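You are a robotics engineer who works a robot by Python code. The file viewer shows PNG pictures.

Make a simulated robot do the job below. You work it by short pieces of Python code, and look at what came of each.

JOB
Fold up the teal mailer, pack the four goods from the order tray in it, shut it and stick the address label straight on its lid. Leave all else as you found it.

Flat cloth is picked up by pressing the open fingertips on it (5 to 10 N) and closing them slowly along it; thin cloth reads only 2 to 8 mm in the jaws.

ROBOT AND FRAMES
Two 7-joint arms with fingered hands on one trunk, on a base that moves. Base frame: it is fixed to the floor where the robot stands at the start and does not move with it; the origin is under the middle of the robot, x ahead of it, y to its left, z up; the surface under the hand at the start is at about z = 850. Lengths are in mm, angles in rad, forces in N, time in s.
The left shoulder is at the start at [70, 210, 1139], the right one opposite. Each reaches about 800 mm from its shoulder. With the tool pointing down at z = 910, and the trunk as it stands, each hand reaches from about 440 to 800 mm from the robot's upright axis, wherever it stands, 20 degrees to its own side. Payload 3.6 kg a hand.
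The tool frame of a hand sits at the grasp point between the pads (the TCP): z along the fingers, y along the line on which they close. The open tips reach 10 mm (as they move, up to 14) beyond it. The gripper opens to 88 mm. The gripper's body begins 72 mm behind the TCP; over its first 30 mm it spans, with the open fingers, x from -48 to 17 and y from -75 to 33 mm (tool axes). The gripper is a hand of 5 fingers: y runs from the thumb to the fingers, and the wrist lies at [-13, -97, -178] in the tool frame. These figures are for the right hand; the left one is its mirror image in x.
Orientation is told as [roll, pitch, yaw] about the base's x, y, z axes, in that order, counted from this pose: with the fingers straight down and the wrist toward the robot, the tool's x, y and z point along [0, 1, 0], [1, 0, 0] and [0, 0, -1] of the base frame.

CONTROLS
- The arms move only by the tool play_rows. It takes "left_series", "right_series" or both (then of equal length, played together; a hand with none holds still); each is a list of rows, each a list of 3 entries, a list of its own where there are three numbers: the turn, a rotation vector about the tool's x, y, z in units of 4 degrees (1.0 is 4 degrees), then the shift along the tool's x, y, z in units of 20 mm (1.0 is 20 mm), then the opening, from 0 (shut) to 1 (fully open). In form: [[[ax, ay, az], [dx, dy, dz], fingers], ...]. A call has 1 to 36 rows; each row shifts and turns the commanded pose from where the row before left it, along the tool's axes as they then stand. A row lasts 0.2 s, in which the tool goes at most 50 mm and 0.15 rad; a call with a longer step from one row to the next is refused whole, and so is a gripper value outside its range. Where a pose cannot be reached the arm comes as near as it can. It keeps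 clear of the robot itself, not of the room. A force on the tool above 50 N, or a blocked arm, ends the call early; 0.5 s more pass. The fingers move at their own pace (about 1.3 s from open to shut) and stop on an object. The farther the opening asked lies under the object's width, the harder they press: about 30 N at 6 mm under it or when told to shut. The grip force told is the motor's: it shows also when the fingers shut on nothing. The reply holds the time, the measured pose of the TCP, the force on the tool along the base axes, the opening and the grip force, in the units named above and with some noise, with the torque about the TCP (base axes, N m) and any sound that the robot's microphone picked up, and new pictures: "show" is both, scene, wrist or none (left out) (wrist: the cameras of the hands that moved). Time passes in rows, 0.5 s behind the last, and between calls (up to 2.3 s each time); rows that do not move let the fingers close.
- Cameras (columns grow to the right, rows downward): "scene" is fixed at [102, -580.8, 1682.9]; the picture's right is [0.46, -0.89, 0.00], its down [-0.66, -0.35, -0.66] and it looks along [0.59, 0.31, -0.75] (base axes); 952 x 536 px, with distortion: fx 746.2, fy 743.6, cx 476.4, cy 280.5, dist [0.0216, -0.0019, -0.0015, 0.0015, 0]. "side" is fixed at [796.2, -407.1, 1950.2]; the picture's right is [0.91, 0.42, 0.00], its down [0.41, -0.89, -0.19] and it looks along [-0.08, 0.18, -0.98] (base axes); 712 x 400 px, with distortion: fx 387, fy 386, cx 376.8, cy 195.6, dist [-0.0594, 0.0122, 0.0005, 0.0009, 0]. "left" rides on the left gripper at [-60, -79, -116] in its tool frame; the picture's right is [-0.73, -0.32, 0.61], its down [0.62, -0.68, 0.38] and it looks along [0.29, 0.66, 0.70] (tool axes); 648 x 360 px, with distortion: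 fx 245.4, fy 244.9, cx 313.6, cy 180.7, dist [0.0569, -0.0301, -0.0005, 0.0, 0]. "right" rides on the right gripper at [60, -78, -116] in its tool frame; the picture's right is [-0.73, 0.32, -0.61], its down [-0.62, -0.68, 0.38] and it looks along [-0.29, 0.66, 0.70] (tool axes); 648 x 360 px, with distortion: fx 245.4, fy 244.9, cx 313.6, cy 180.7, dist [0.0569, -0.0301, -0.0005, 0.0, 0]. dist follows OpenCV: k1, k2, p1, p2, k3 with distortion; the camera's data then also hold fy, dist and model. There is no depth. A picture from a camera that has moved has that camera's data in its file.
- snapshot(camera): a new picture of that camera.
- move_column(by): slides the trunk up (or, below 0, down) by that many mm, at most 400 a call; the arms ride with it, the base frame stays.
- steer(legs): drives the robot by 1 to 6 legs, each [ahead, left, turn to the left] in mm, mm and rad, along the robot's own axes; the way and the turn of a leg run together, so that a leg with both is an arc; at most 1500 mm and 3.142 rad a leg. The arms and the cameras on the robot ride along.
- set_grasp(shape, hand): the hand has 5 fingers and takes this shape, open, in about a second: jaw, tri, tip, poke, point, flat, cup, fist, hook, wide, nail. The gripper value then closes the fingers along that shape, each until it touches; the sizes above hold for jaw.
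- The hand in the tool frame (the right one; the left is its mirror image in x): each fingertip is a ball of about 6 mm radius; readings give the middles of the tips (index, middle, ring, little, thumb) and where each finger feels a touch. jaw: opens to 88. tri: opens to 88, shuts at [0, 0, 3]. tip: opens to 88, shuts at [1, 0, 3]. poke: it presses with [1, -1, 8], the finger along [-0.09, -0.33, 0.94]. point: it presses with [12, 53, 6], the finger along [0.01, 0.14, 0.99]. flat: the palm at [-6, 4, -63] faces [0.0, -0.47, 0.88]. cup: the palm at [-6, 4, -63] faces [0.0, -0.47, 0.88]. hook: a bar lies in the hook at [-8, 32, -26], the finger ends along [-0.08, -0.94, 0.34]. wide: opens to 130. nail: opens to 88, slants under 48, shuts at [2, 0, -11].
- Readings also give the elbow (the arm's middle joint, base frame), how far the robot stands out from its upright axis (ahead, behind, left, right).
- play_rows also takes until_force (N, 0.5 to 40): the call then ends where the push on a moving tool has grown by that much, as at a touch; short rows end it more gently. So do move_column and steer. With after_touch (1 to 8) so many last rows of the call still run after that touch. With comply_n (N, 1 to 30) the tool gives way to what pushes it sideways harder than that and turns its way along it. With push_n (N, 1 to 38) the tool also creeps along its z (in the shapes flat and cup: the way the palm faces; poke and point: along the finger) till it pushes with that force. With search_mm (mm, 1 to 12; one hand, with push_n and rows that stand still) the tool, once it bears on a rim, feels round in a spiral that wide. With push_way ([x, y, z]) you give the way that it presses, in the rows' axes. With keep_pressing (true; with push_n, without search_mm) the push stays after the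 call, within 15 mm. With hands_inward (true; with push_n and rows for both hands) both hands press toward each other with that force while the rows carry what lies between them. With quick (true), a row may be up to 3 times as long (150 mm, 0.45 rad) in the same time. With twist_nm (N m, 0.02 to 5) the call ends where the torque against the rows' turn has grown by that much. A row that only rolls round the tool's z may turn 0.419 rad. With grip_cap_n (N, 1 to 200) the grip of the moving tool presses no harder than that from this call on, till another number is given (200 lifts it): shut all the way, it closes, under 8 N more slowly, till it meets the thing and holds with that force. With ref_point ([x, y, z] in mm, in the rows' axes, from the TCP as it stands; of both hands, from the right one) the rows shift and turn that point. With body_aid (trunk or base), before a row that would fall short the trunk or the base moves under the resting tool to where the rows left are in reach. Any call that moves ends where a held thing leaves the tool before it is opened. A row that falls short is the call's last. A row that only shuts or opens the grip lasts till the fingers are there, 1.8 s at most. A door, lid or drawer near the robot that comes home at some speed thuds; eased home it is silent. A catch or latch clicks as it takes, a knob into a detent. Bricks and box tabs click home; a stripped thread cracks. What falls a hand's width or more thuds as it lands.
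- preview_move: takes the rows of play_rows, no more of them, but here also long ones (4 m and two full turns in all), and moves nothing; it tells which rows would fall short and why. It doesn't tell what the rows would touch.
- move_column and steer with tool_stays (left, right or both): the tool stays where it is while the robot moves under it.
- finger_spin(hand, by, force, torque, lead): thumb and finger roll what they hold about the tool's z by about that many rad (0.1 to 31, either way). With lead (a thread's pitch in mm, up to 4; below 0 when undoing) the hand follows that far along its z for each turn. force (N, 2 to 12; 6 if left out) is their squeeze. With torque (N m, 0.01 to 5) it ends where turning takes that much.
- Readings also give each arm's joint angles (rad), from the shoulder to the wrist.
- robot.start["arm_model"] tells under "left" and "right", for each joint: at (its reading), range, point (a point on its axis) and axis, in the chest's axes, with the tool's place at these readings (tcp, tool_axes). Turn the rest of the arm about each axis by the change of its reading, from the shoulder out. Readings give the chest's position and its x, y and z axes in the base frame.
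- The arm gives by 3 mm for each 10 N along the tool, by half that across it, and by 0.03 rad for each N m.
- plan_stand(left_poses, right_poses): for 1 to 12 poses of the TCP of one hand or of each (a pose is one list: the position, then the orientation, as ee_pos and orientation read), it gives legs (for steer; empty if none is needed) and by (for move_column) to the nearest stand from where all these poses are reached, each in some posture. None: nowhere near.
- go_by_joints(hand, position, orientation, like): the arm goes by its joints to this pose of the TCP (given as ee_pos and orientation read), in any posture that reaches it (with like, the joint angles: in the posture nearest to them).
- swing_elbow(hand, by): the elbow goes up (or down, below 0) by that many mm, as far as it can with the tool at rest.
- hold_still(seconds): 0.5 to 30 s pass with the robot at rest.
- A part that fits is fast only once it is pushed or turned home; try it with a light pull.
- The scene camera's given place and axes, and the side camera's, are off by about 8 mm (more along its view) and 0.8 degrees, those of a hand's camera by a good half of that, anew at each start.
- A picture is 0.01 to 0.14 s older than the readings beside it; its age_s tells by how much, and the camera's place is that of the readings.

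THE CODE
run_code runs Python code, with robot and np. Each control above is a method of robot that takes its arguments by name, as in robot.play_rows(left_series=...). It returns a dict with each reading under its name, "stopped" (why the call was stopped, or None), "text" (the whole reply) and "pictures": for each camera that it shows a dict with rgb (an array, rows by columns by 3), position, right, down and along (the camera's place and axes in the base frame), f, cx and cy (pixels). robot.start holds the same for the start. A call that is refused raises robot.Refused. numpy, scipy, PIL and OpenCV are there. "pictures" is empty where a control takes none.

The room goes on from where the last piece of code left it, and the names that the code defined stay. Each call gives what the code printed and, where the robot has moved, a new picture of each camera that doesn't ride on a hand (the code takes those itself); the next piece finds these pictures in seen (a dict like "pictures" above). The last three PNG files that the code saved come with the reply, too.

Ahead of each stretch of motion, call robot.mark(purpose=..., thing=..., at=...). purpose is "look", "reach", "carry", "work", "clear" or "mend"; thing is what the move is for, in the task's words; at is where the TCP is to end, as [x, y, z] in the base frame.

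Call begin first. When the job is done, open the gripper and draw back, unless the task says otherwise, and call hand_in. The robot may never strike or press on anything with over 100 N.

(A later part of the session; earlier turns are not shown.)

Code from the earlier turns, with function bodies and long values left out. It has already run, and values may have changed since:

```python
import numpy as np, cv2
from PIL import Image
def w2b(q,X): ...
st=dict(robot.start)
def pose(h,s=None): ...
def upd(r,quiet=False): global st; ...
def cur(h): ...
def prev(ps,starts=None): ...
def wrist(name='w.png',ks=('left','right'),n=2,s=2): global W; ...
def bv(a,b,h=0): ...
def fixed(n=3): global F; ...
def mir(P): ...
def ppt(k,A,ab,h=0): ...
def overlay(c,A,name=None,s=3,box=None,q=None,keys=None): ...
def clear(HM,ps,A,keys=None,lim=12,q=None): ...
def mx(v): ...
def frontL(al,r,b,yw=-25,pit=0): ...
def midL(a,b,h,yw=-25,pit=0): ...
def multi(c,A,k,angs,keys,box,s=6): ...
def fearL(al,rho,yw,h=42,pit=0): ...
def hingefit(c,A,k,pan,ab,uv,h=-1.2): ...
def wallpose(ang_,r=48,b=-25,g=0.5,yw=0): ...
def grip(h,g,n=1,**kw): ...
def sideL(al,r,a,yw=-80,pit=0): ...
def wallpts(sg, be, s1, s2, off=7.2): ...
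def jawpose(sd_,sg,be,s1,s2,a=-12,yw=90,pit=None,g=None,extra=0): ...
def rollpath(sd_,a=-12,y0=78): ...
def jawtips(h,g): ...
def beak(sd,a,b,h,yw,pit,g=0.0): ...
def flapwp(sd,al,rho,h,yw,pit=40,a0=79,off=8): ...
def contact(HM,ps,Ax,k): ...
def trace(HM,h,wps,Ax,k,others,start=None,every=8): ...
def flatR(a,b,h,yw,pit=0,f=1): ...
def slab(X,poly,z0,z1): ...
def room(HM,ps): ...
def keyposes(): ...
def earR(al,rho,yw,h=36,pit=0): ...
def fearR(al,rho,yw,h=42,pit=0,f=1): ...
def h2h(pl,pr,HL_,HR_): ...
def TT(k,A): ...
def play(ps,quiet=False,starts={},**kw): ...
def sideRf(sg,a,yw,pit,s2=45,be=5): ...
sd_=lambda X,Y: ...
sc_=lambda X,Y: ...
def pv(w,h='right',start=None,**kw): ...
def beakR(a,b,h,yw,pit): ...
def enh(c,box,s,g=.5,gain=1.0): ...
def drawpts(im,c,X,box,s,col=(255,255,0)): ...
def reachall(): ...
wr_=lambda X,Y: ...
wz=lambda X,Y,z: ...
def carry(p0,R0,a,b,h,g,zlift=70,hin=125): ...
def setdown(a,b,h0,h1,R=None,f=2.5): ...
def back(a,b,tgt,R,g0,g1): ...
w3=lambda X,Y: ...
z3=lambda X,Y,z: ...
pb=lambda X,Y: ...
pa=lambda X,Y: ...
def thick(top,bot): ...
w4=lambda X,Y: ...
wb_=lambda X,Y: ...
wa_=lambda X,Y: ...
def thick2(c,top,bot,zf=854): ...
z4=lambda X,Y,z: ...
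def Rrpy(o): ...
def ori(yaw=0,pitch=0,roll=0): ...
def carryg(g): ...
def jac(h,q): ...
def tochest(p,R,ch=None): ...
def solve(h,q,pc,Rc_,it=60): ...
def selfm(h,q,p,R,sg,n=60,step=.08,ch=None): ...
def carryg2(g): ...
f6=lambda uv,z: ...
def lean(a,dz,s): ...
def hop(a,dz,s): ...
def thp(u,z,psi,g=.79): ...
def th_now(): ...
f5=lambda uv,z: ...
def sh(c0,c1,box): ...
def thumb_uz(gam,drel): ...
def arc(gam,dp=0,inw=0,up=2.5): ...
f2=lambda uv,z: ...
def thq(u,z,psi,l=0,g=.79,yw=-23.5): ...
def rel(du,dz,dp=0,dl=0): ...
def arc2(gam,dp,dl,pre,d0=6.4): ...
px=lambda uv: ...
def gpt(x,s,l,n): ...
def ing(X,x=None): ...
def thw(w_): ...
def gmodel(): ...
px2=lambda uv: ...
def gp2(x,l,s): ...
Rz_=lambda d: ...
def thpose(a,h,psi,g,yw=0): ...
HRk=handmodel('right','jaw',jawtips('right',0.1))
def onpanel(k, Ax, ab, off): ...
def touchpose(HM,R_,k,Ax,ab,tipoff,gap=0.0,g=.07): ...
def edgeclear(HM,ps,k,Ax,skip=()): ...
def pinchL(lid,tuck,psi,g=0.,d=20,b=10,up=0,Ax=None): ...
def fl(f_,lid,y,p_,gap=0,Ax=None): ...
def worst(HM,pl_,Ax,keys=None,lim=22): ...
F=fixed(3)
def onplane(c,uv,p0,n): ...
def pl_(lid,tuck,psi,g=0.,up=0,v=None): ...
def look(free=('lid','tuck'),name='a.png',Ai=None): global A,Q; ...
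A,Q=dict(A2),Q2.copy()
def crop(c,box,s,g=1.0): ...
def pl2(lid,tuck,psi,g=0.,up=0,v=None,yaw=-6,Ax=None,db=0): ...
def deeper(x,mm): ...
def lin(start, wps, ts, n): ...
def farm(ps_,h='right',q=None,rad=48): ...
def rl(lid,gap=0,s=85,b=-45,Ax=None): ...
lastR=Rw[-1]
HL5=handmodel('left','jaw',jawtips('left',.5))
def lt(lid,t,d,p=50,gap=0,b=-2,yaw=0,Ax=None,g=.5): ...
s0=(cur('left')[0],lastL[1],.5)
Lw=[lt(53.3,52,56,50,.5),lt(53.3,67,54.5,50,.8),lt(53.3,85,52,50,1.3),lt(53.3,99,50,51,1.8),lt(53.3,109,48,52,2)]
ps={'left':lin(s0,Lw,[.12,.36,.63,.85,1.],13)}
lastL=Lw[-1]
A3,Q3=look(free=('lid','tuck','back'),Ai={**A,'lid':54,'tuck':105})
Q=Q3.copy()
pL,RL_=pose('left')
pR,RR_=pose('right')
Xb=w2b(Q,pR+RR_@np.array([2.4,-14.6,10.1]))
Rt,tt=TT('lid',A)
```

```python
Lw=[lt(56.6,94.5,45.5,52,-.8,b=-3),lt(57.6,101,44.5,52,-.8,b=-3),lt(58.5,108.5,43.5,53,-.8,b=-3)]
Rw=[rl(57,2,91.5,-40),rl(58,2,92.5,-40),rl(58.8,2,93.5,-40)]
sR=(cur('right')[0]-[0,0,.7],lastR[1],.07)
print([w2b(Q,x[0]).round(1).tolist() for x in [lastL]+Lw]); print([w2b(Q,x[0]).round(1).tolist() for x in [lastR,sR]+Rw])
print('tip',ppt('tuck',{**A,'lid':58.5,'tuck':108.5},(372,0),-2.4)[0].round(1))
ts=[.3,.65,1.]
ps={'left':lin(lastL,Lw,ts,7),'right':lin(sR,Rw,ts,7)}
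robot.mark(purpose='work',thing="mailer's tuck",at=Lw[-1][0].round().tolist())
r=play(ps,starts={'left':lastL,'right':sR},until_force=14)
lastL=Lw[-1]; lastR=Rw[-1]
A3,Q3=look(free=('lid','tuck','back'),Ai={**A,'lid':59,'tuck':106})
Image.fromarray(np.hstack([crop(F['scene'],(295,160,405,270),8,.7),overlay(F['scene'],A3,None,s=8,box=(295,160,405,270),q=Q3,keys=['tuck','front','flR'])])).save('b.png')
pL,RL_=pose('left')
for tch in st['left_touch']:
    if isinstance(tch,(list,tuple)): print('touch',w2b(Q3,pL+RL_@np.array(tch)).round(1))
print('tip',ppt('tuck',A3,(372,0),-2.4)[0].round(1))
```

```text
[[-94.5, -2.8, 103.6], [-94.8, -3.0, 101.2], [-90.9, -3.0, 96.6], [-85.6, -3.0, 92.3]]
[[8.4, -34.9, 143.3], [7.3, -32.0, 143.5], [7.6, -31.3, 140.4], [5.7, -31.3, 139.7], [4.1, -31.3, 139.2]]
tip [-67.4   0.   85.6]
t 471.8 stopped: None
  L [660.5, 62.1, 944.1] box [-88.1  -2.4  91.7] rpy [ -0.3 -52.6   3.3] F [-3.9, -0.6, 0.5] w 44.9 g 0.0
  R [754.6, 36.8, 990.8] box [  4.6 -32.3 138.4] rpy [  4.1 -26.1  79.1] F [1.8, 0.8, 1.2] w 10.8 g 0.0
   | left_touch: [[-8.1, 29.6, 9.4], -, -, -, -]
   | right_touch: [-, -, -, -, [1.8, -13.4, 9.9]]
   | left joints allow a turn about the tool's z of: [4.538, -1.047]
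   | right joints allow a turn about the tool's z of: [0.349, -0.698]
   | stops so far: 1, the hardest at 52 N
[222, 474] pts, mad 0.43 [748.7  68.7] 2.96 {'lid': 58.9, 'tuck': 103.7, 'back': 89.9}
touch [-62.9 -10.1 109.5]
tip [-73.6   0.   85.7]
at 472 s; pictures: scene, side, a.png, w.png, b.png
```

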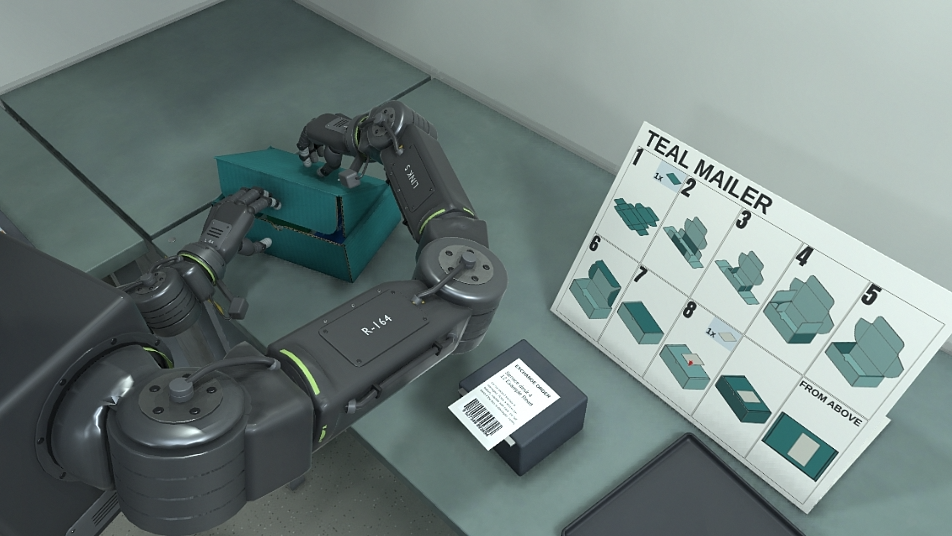

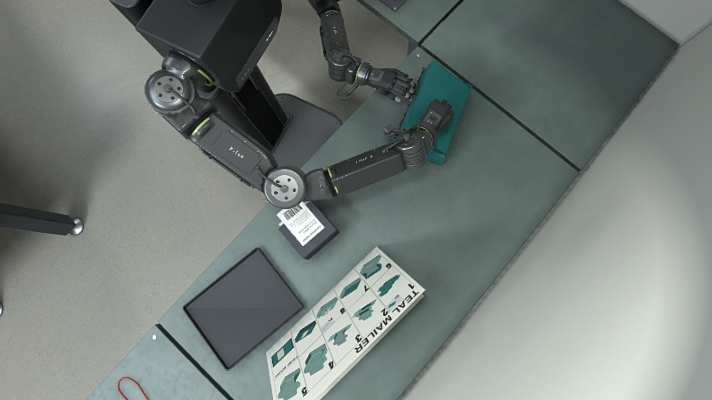

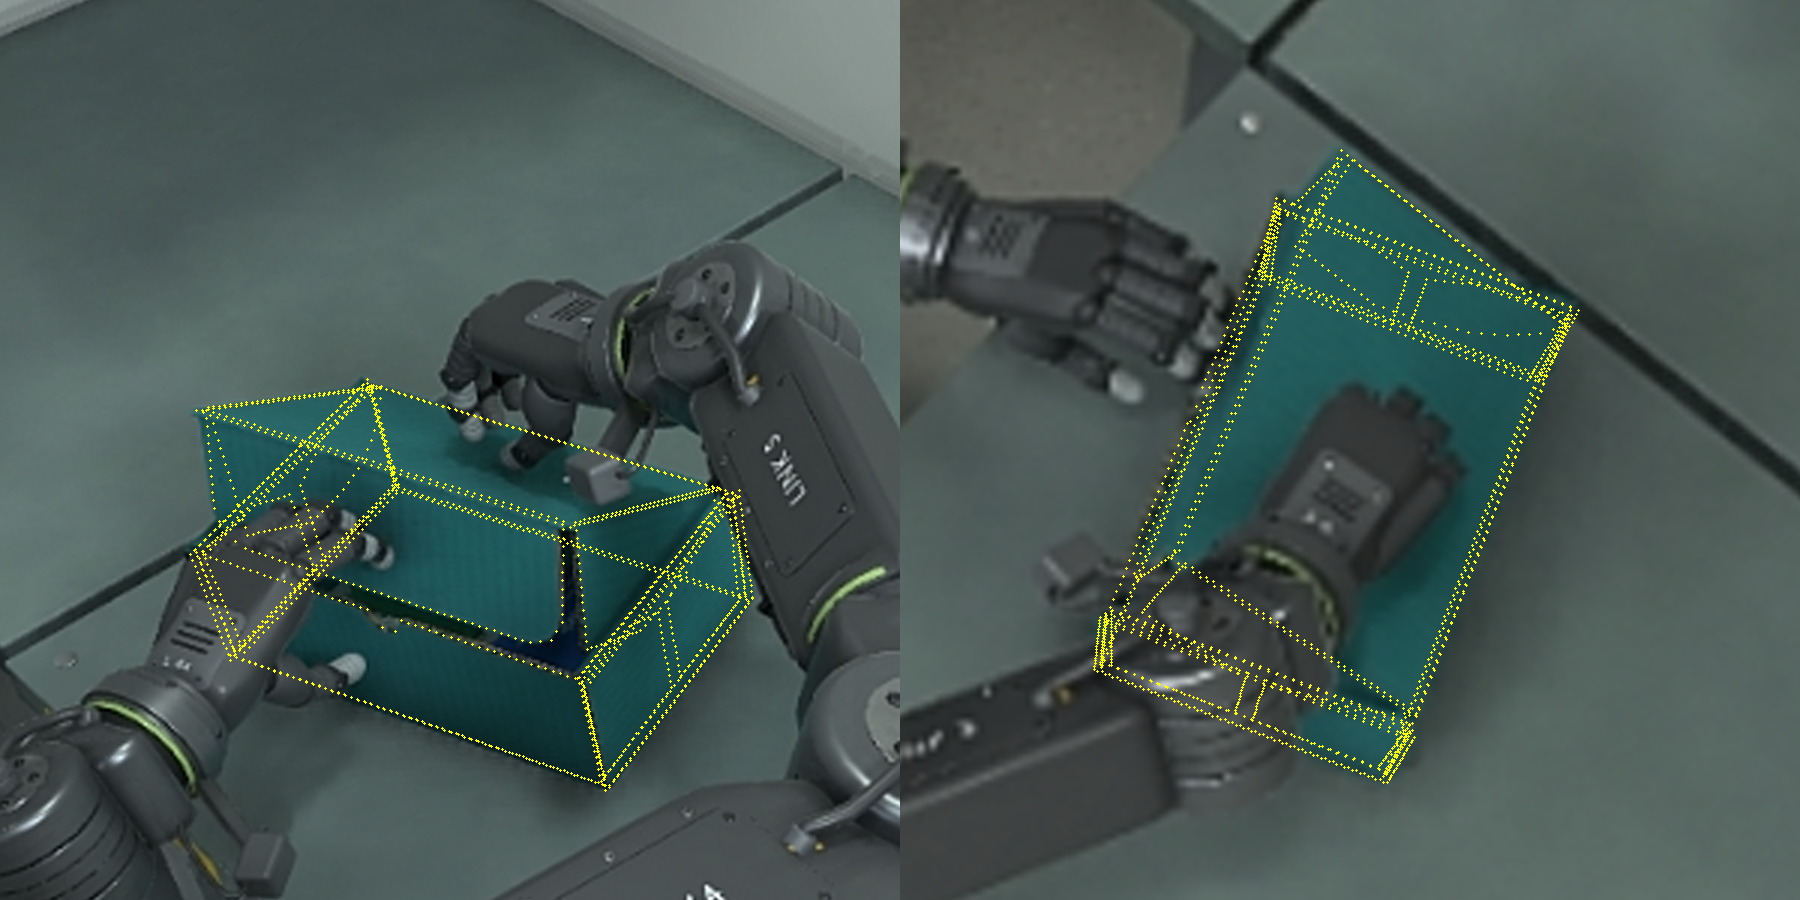

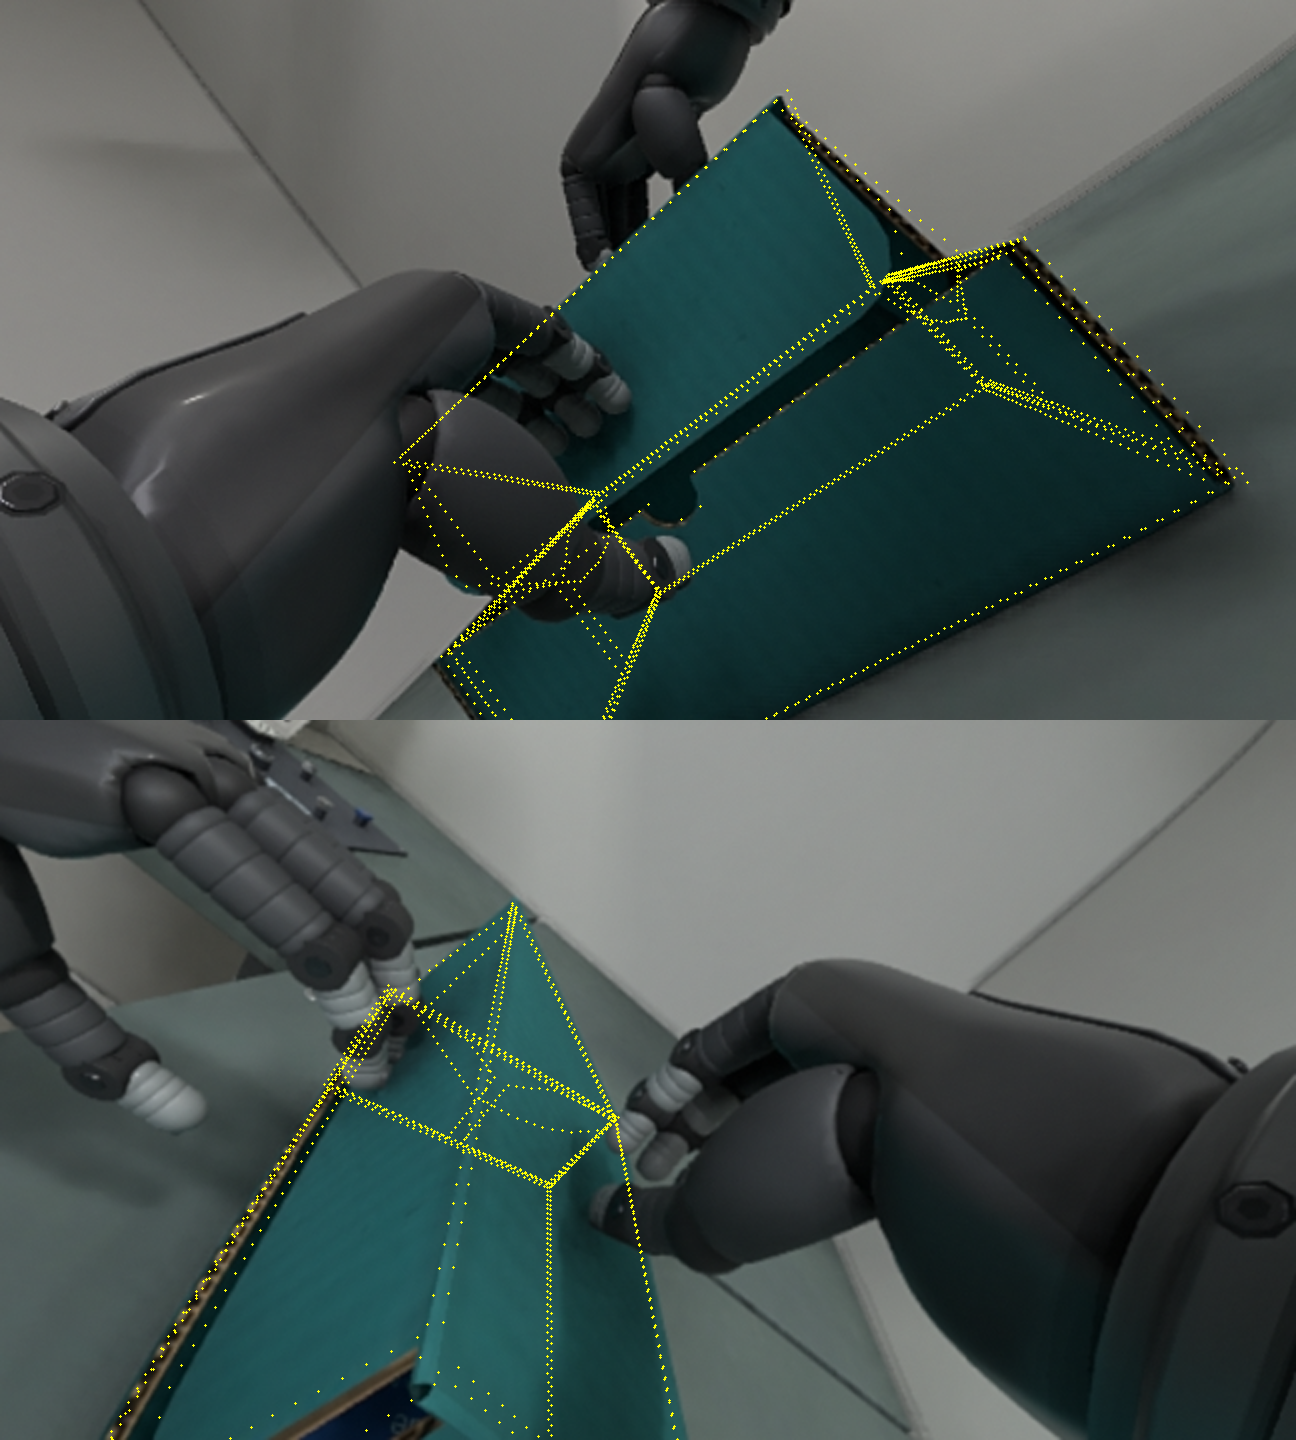

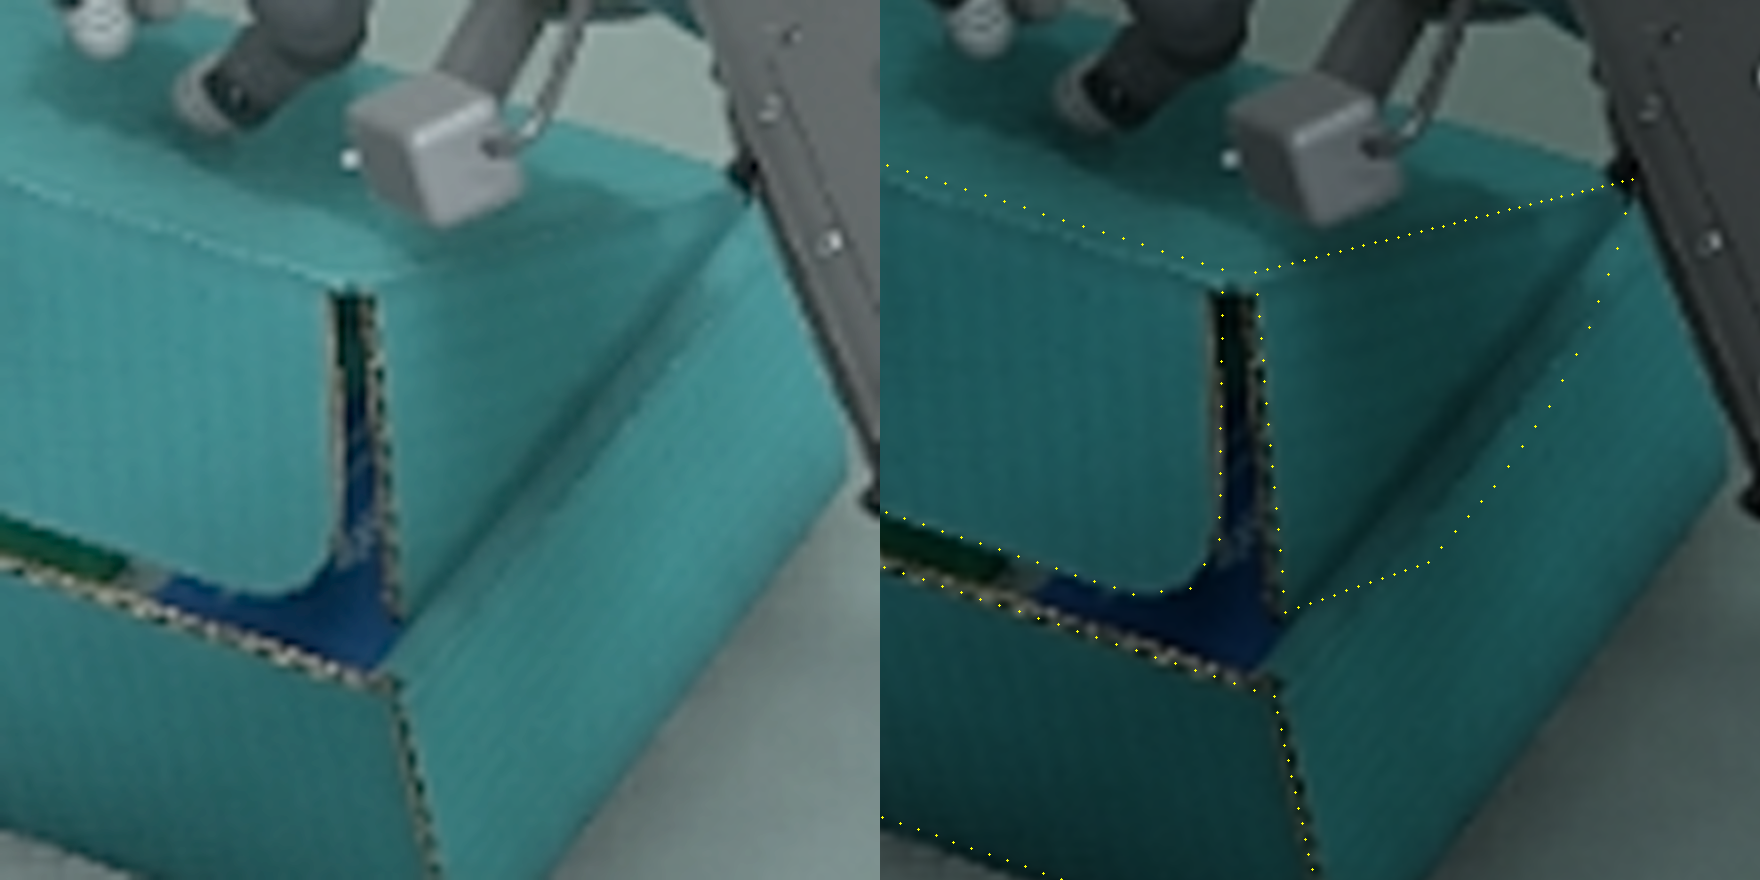

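```python
Qk=Q.copy()   # box has not moved: keep the calibration of the last push
Lw=[lt(61,109.5,42.5,53,-.8,b=-3),lt(64,109,40.5,53,-.8,b=-3),lt(67,106.5,38,53,-.8,b=-3)]
Lw+=[(Lw[-1][0]+bv(-10,0,-2),Lw[-1][1],.5),(Lw[-1][0]+bv(-24,0,2),Lw[-1][1],.5)]
Rw=[rl(61.3,2,95,-40),rl(64.3,2,97,-40),rl(67.3,2,99,-40),rl(71,2,102,-40),rl(75,2,106,-40)]
for (lid,t),x in zip([(61,107),(64,106.5),(67,104),(71,98),(75,96)],Lw):
    Ay={**A,'lid':lid,'tuck':t}; print(lid,w2b(Q,x[0]).round(0),clear(HL5,x,Ay,lim=20),room(HL5,x)['table'],'tip',ppt('tuck',Ay,(372,0),-2.4)[0].round(0))
for lid,x in zip([61,64,67,71,75],Rw): print(w2b(Q,x[0]).round(0),clear(HRk,x,{**A,'lid':lid},lim=12))
ts=[.17,.36,.56,.78,1.]
ps={'left':lin(lastL,Lw,ts,13),'right':lin(lastR,Rw,ts,13)}
r=prev(ps,{'left':lastL,'right':lastR})
robot.mark(purpose='work',thing="mailer's lid and tuck",at=Rw[-1][0].round().tolist())
r=play(ps,starts={'left':lastL,'right':lastR},until_force=12)
lastL=Lw[-1]; lastR=Rw[-1]
A3,Q3=look(free=('lid','back'),Ai={**A,'lid':75,'tuck':97})
```

```text
61 [-86.  -3.  87.] {'front': ('thumb', 17.7), 'lid': ('middle', 17.5), 'tuck': ('middle', -2.7)} ('thumb', 59) tip [-70.   0.  80.]
64 [-88.  -3.  81.] {'front': ('thumb', 19.3), 'lid': ('middle', 15.0), 'tuck': ('middle', -2.6)} ('thumb', 53) tip [-70.   0.  72.]
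67 [-90.  -3.  77.] {'front': ('index', 15.6), 'lid': ('middle', 13.1), 'tuck': ('middle', -2.5)} ('thumb', 49) tip [-73.   0.  65.]
71 [-100.   -3.   75.] {'front': ('index', 13.8), 'lid': ('middle', 14.7), 'tuck': ('middle', 3.8)} ('thumb', 47) tip [-79.   0.  56.]
75 [-114.   -3.   79.] {'tuck': ('middle', 17.9)} ('thumb', 51) tip [-80.   0.  45.]
[  0. -31. 137.] {'lid': ('thumb', 1.5)}
[ -4. -31. 133.] {'lid': ('thumb', 1.5)}
[ -9. -31. 130.] {'lid': ('thumb', 1.5)}
[-14. -31. 125.] {'lid': ('thumb', 2.0)}
[-21. -31. 119.] {'lid': ('thumb', 2.0)}
preview: every row is in reach
left fingertips at the last pose, as now bent (base frame): [[652.0, 56.0, 952.0], [651.0, 70.0, 952.0], [648.0, 84.0, 954.0], [640.0, 96.0, 961.0], [617.0, 60.0, 906.0]]
right fingertips at the last pose, as now bent (base frame): [[726.0, 47.0, 974.0], [740.0, 45.0, 973.0], [754.0, 42.0, 975.0], [767.0, 37.0, 984.0], [727.0, 26.0, 963.0]]
t 474.9 stopped: None
  L [632.7, 59.9, 930.6] box [-116.    -3.2   78.2] rpy [ -0.4 -52.5   3.3] F [0.9, 0.5, -0.5] w 44.7 g 0.0
  R [729.5, 34.9, 970.8] box [-20.5 -33.  118.4] rpy [  4.1 -26.   79.1] F [1.1, 0.4, 2.1] w 9.8 g 0.1
   | right_touch: [-, -, -, -, [3.2, -14.4, 9.9]]
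   | left joints allow a turn about the tool's z of: [4.538, -1.222]
   | right joints allow a turn about the tool's z of: [0.175, -0.873]
   | stops so far: 1, the hardest at 52 N
[201, 557] pts, mad 0.61 [747.9  70.1] 3.11 {'lid': 75.0, 'back': 90.0}
at 475 s; pictures: scene, side, a.png, w.png
```

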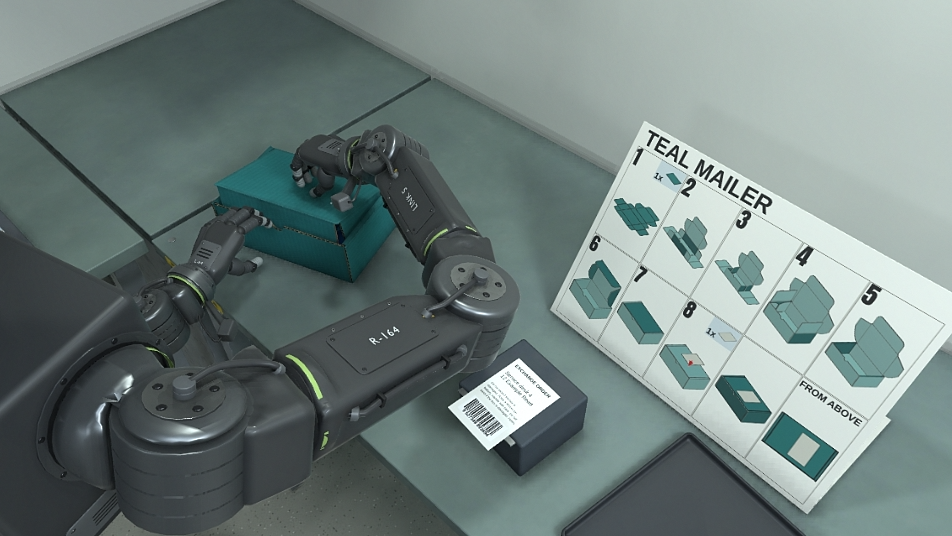

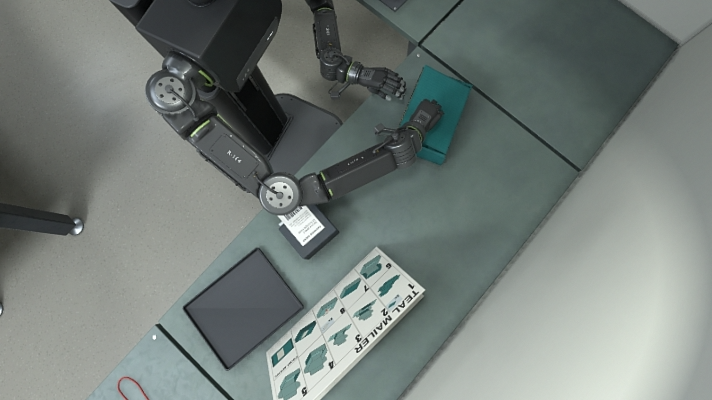

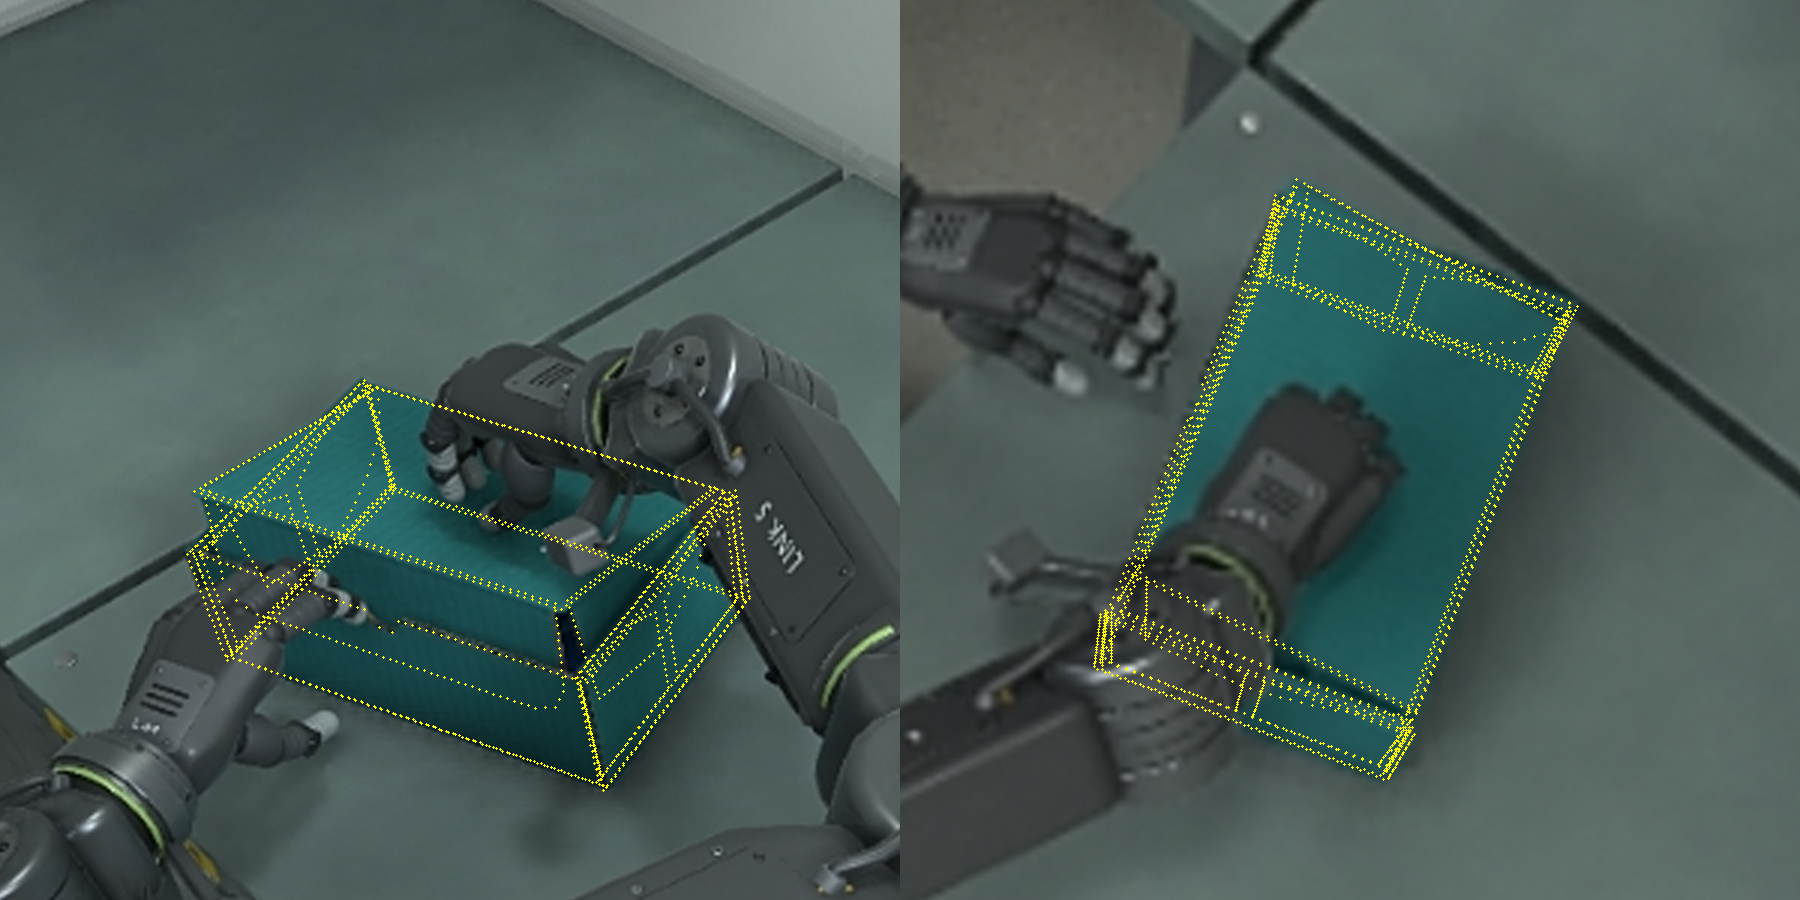

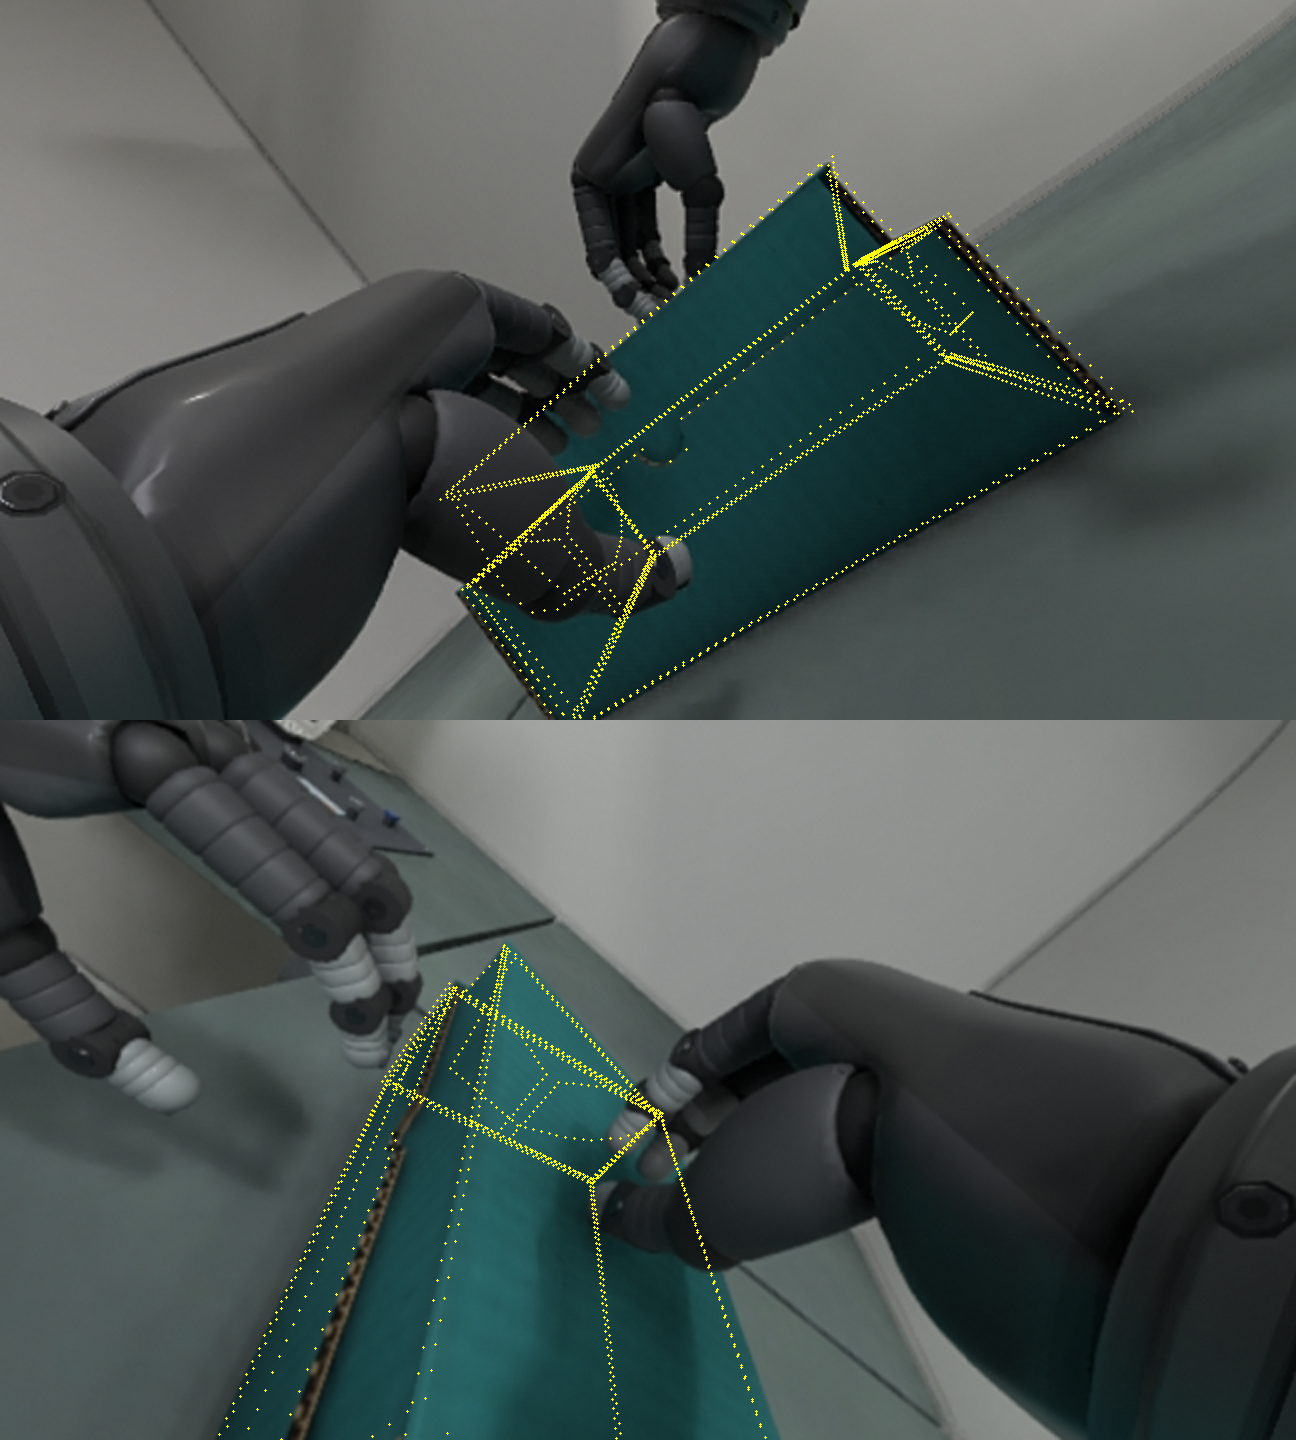

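```python
A.update(back=90,lid=75,tuck=97)
Rw=[rl(80,2,113,-36),rl(86,2,121,-31),rl(90,2,125,-28),rl(92.5,2,125,-28)]
for lid,x in zip([80,86,90,92.5],Rw): print(w2b(Q,x[0]).round(1),clear(HRk,x,{**A,'lid':lid,'tuck':90},lim=14),h2h(lastL,x,HL5,HRk))
print(farm(Rw)[0])
ps={'right':lin(lastR,Rw,[.25,.55,.8,1.],12)}
r=prev(ps,{'right':lastR})
robot.mark(purpose='work',thing="mailer's lid",at=Rw[-1][0].round().tolist())
r=play(ps,starts={'right':lastR},until_force=12)
print(r['text'])
lastR=Rw[-1]
A3,Q3=look(free=('lid',),Ai={**A,'lid':90,'tuck':90})
```

```text
[-31.2 -27.3 111.2] {'lid': ('thumb', 2.0)} 52
[-41.7 -22.3 100.2] {'lid': ('thumb', 2.0)} 40
[-46.6 -19.3  91.8] {'lid': ('thumb', 2.0)} 35
[-46.9 -19.3  86.3] {'lid': ('thumb', 2.0)} 35
[([518.0, -345.0, 1109.0], 133, 130, 0.75, 0), ([518.0, -347.0, 1111.0], 131, 130, 0.76, 0), ([519.0, -347.0, 1114.0], 131, 130, 0.76, 0), ([520.0, -346.0, 1115.0], 130, 130, 0.75, 0)]
preview: every row is in reach
right fingertips at the last pose, as now bent (base frame): [[700.0, 58.0, 941.0], [714.0, 55.0, 940.0], [727.0, 52.0, 942.0], [740.0, 47.0, 951.0], [701.0, 38.0, 931.0]]
t 478.0 stopped: None
  L [631.4, 60.1, 931.9] box [-117.3   -3.    79.5] rpy [ -0.3 -52.5   3.2] F [0.6, 0.4, 0.2] w 44.7 g 0.0
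  R [704.5, 44.6, 939.9] box [-45.  -22.1  87.5] rpy [  4.2 -26.1  79. ] F [-0.1, -1.8, 6.9] w 9.3 g 0.1
   | right_touch: [-, -, -, -, [3.3, -12.3, 10.9]]
   | right joints allow a turn about the tool's z of: [0.175, -1.047]
   | stops so far: 1, the hardest at 52 N
time_s: 478.0
left_ee_pos: [631.4, 60.1, 931.9]
left_orientation: [-0.005, -0.916, 0.056]
left_force: [0.6, 0.4, 0.2]
left_ft_torque: [-0.04, -0.01, 0.02]
left_grip_width: 44.7
left_grasp_force: 0.0
left_shape: jaw
left_fingertips: [[-4.6, 29.1, 2.8], [9.5, 27.7, 3.3], [22.9, 28.1, 0.1], [35.1, 30.0, -10.4], [1.0, -29.3, 3.3]]
left_joint angles: [-0.065, 0.525, -0.791, 2.218, -1.121, -1.04, 1.333]
left_elbow: [259.4, 294.3, 930.8]
right_ee_pos: [704.5, 44.6, 939.9]
right_orientation: [0.074, -0.455, 1.378]
right_force: [-0.1, -1.8, 6.9]
right_ft_torque: [-0.07, 0.0, 0.02]
right_grip_width: 9.3
right_grasp_force: 0.1
right_shape: wide
right_fingertips: [[4.3, 11.0, 2.9], [-8.8, 10.9, 2.7], [-22.8, 10.9, -0.7], [-35.8, 13.1, -9.6], [-0.2, -9.1, 2.8]]
right_touch: [-, -, -, -, [3.3, -12.3, 10.9]]
right_joint angles: [1.152, 0.353, -1.421, 1.372, -1.152, 0.593, 2.281]
right_elbow: [509.9, -345.7, 1090.0]
right joints allow a turn about the tool's z of: [0.175, -1.047]
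trunk travel left (down, up): [-743.0, 197.0]
robot x, y, heading: [175.2, -46.0, -0.03]
stands out: [580.0, 267.0, 420.0, 359.0]
chest position: [177.3, -46.9, 1207.6]
chest axes: [[0.9996, -0.028, -0.0017], [0.028, 0.9996, 0.0003], [0.0017, -0.0003, 1.0]]
stops so far: 1, the hardest at 52 N
[198, 513] pts, mad 0.66 [748.2  71.2] 3.19 {'lid': 83.0}
at 478 s; pictures: scene, side, a.png, w.png
```

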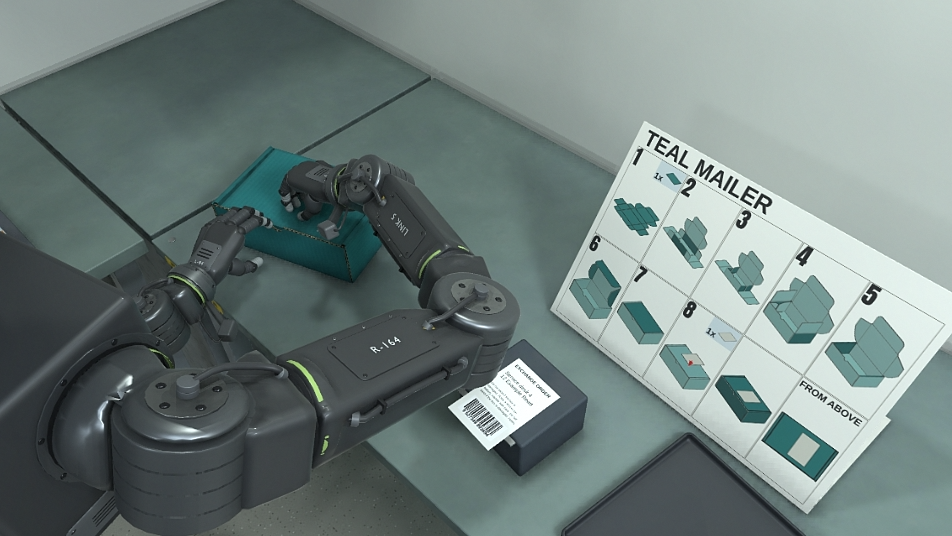

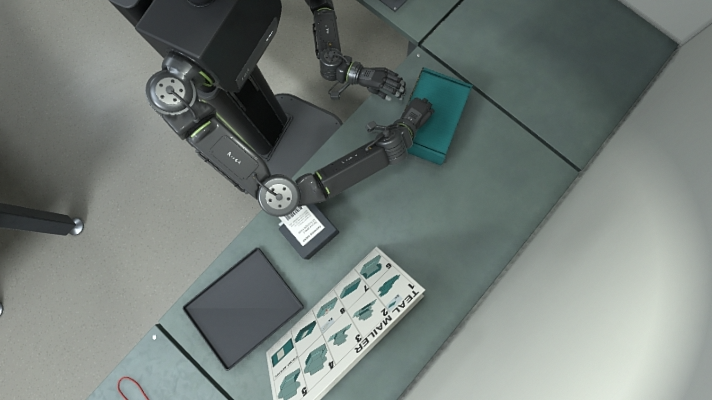

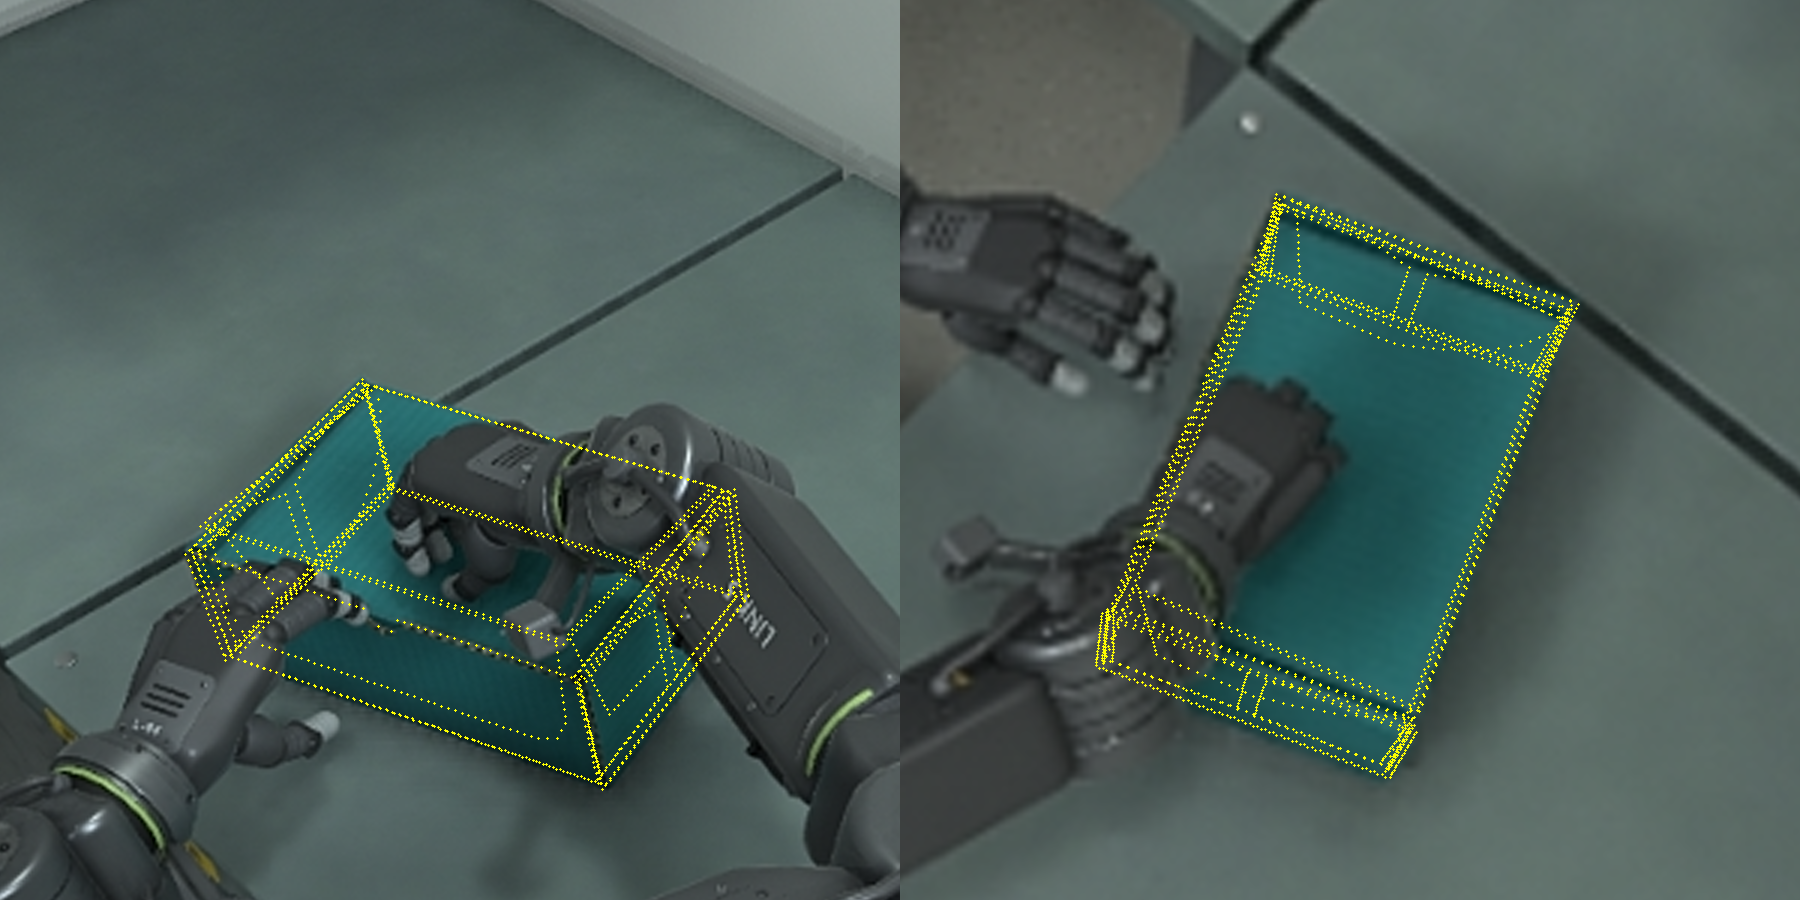

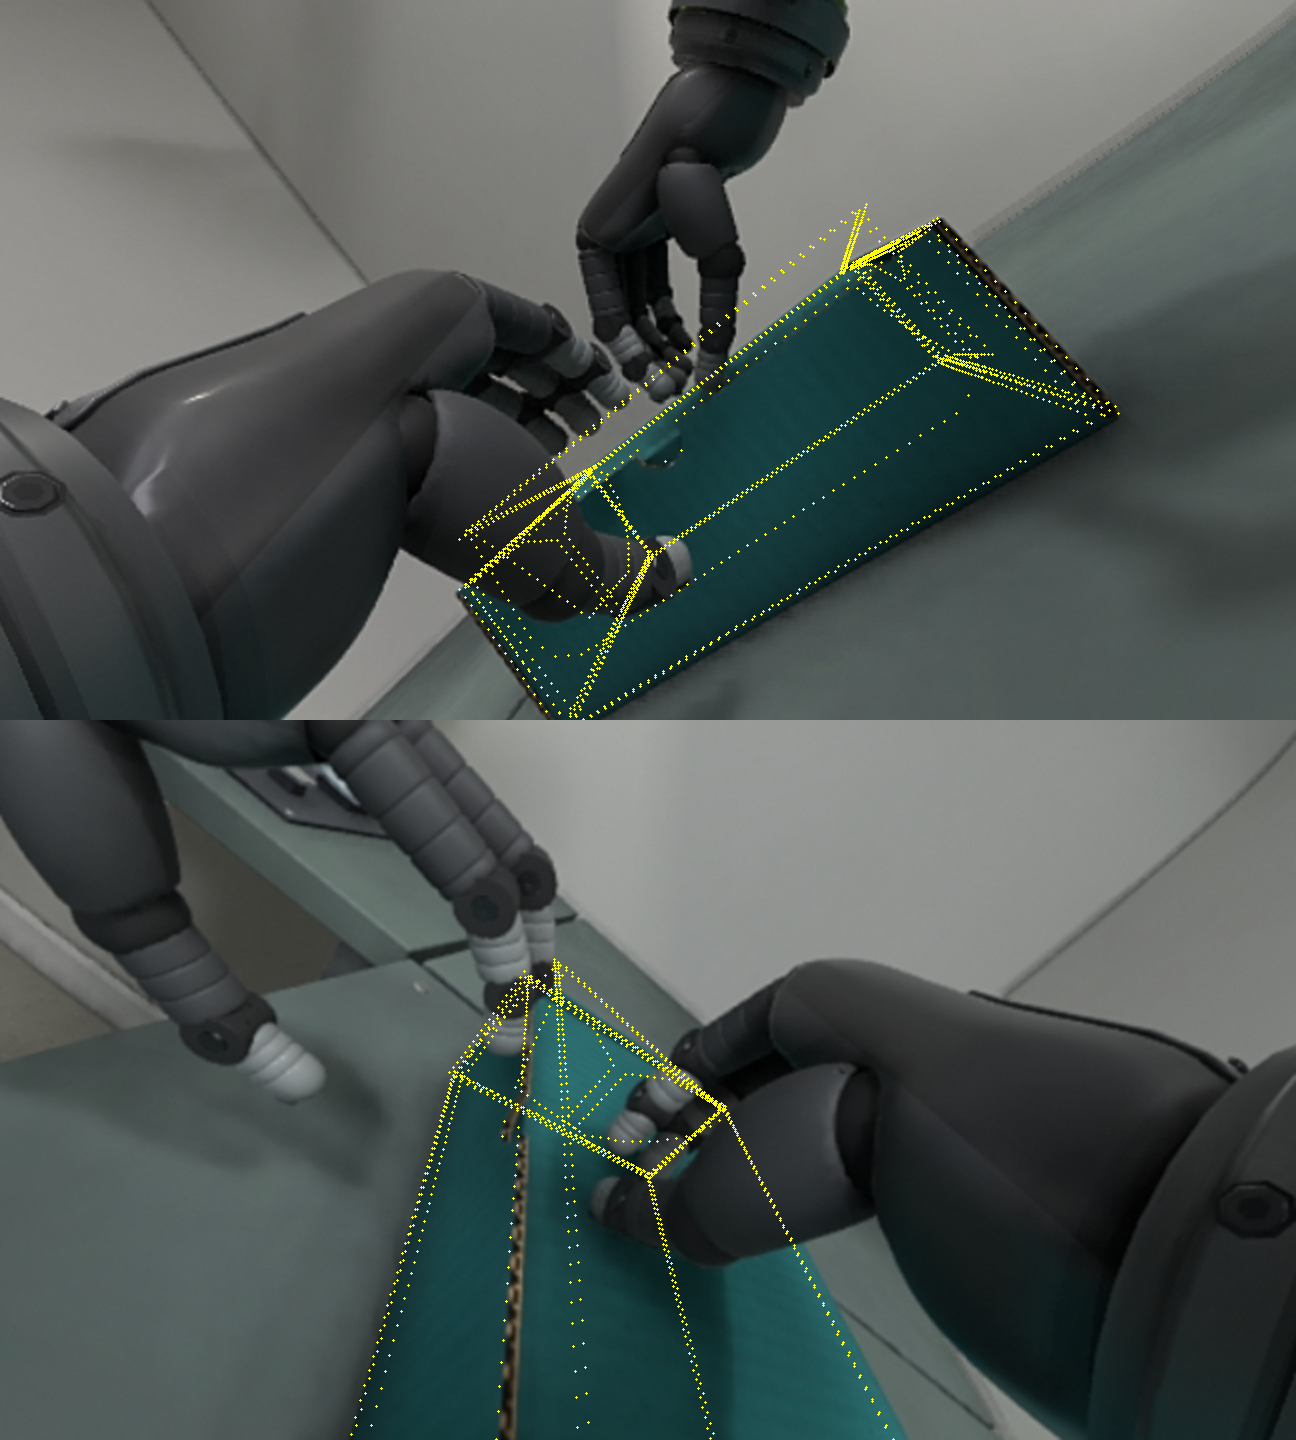

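```python
r=upd(robot.hold_still(seconds=7))
fixed(8); wrist('w.png',n=3,s=2)
Image.fromarray(np.hstack([crop(F['scene'],(430,325,600,485),6,1.0),crop(F['scene'],(640,310,860,490),5,1.0)[:960] if False else cv2.resize(crop(F['scene'],(640,300,870,500),5,1.0),(1104,960))])).save('a.png')
Image.fromarray(np.hstack([crop(F['scene'],(200,135,410,295),5,.75),cv2.resize(crop(F['side'],(265,185,355,270),9,1.0),(847,800))])).save('b.png')
```

```text
t 485.0 stopped: None
  L [631.1, 59.5, 929.4] box [-117.6   -3.6   77. ] rpy [ -0.3 -52.4   3.3] F [0.6, -0.4, -0.6] w 44.7 g 0.1
  R [703.1, 48.1, 940.9] box [-46.2 -18.5  88.5] rpy [  4.2 -26.1  79. ] F [0.0, 0.2, 6.6] w 11.8 g 0.0
   | left_mean force: [0.06, 0.08, -0.04]
   | right_mean force: [0.53, -0.31, 6.75]
   | right_touch: [-, -, -, -, [2.8, -14.0, 10.8]]
   | stops so far: 1, the hardest at 52 N
at 485 s; pictures: scene, side, w.png, b.png
```

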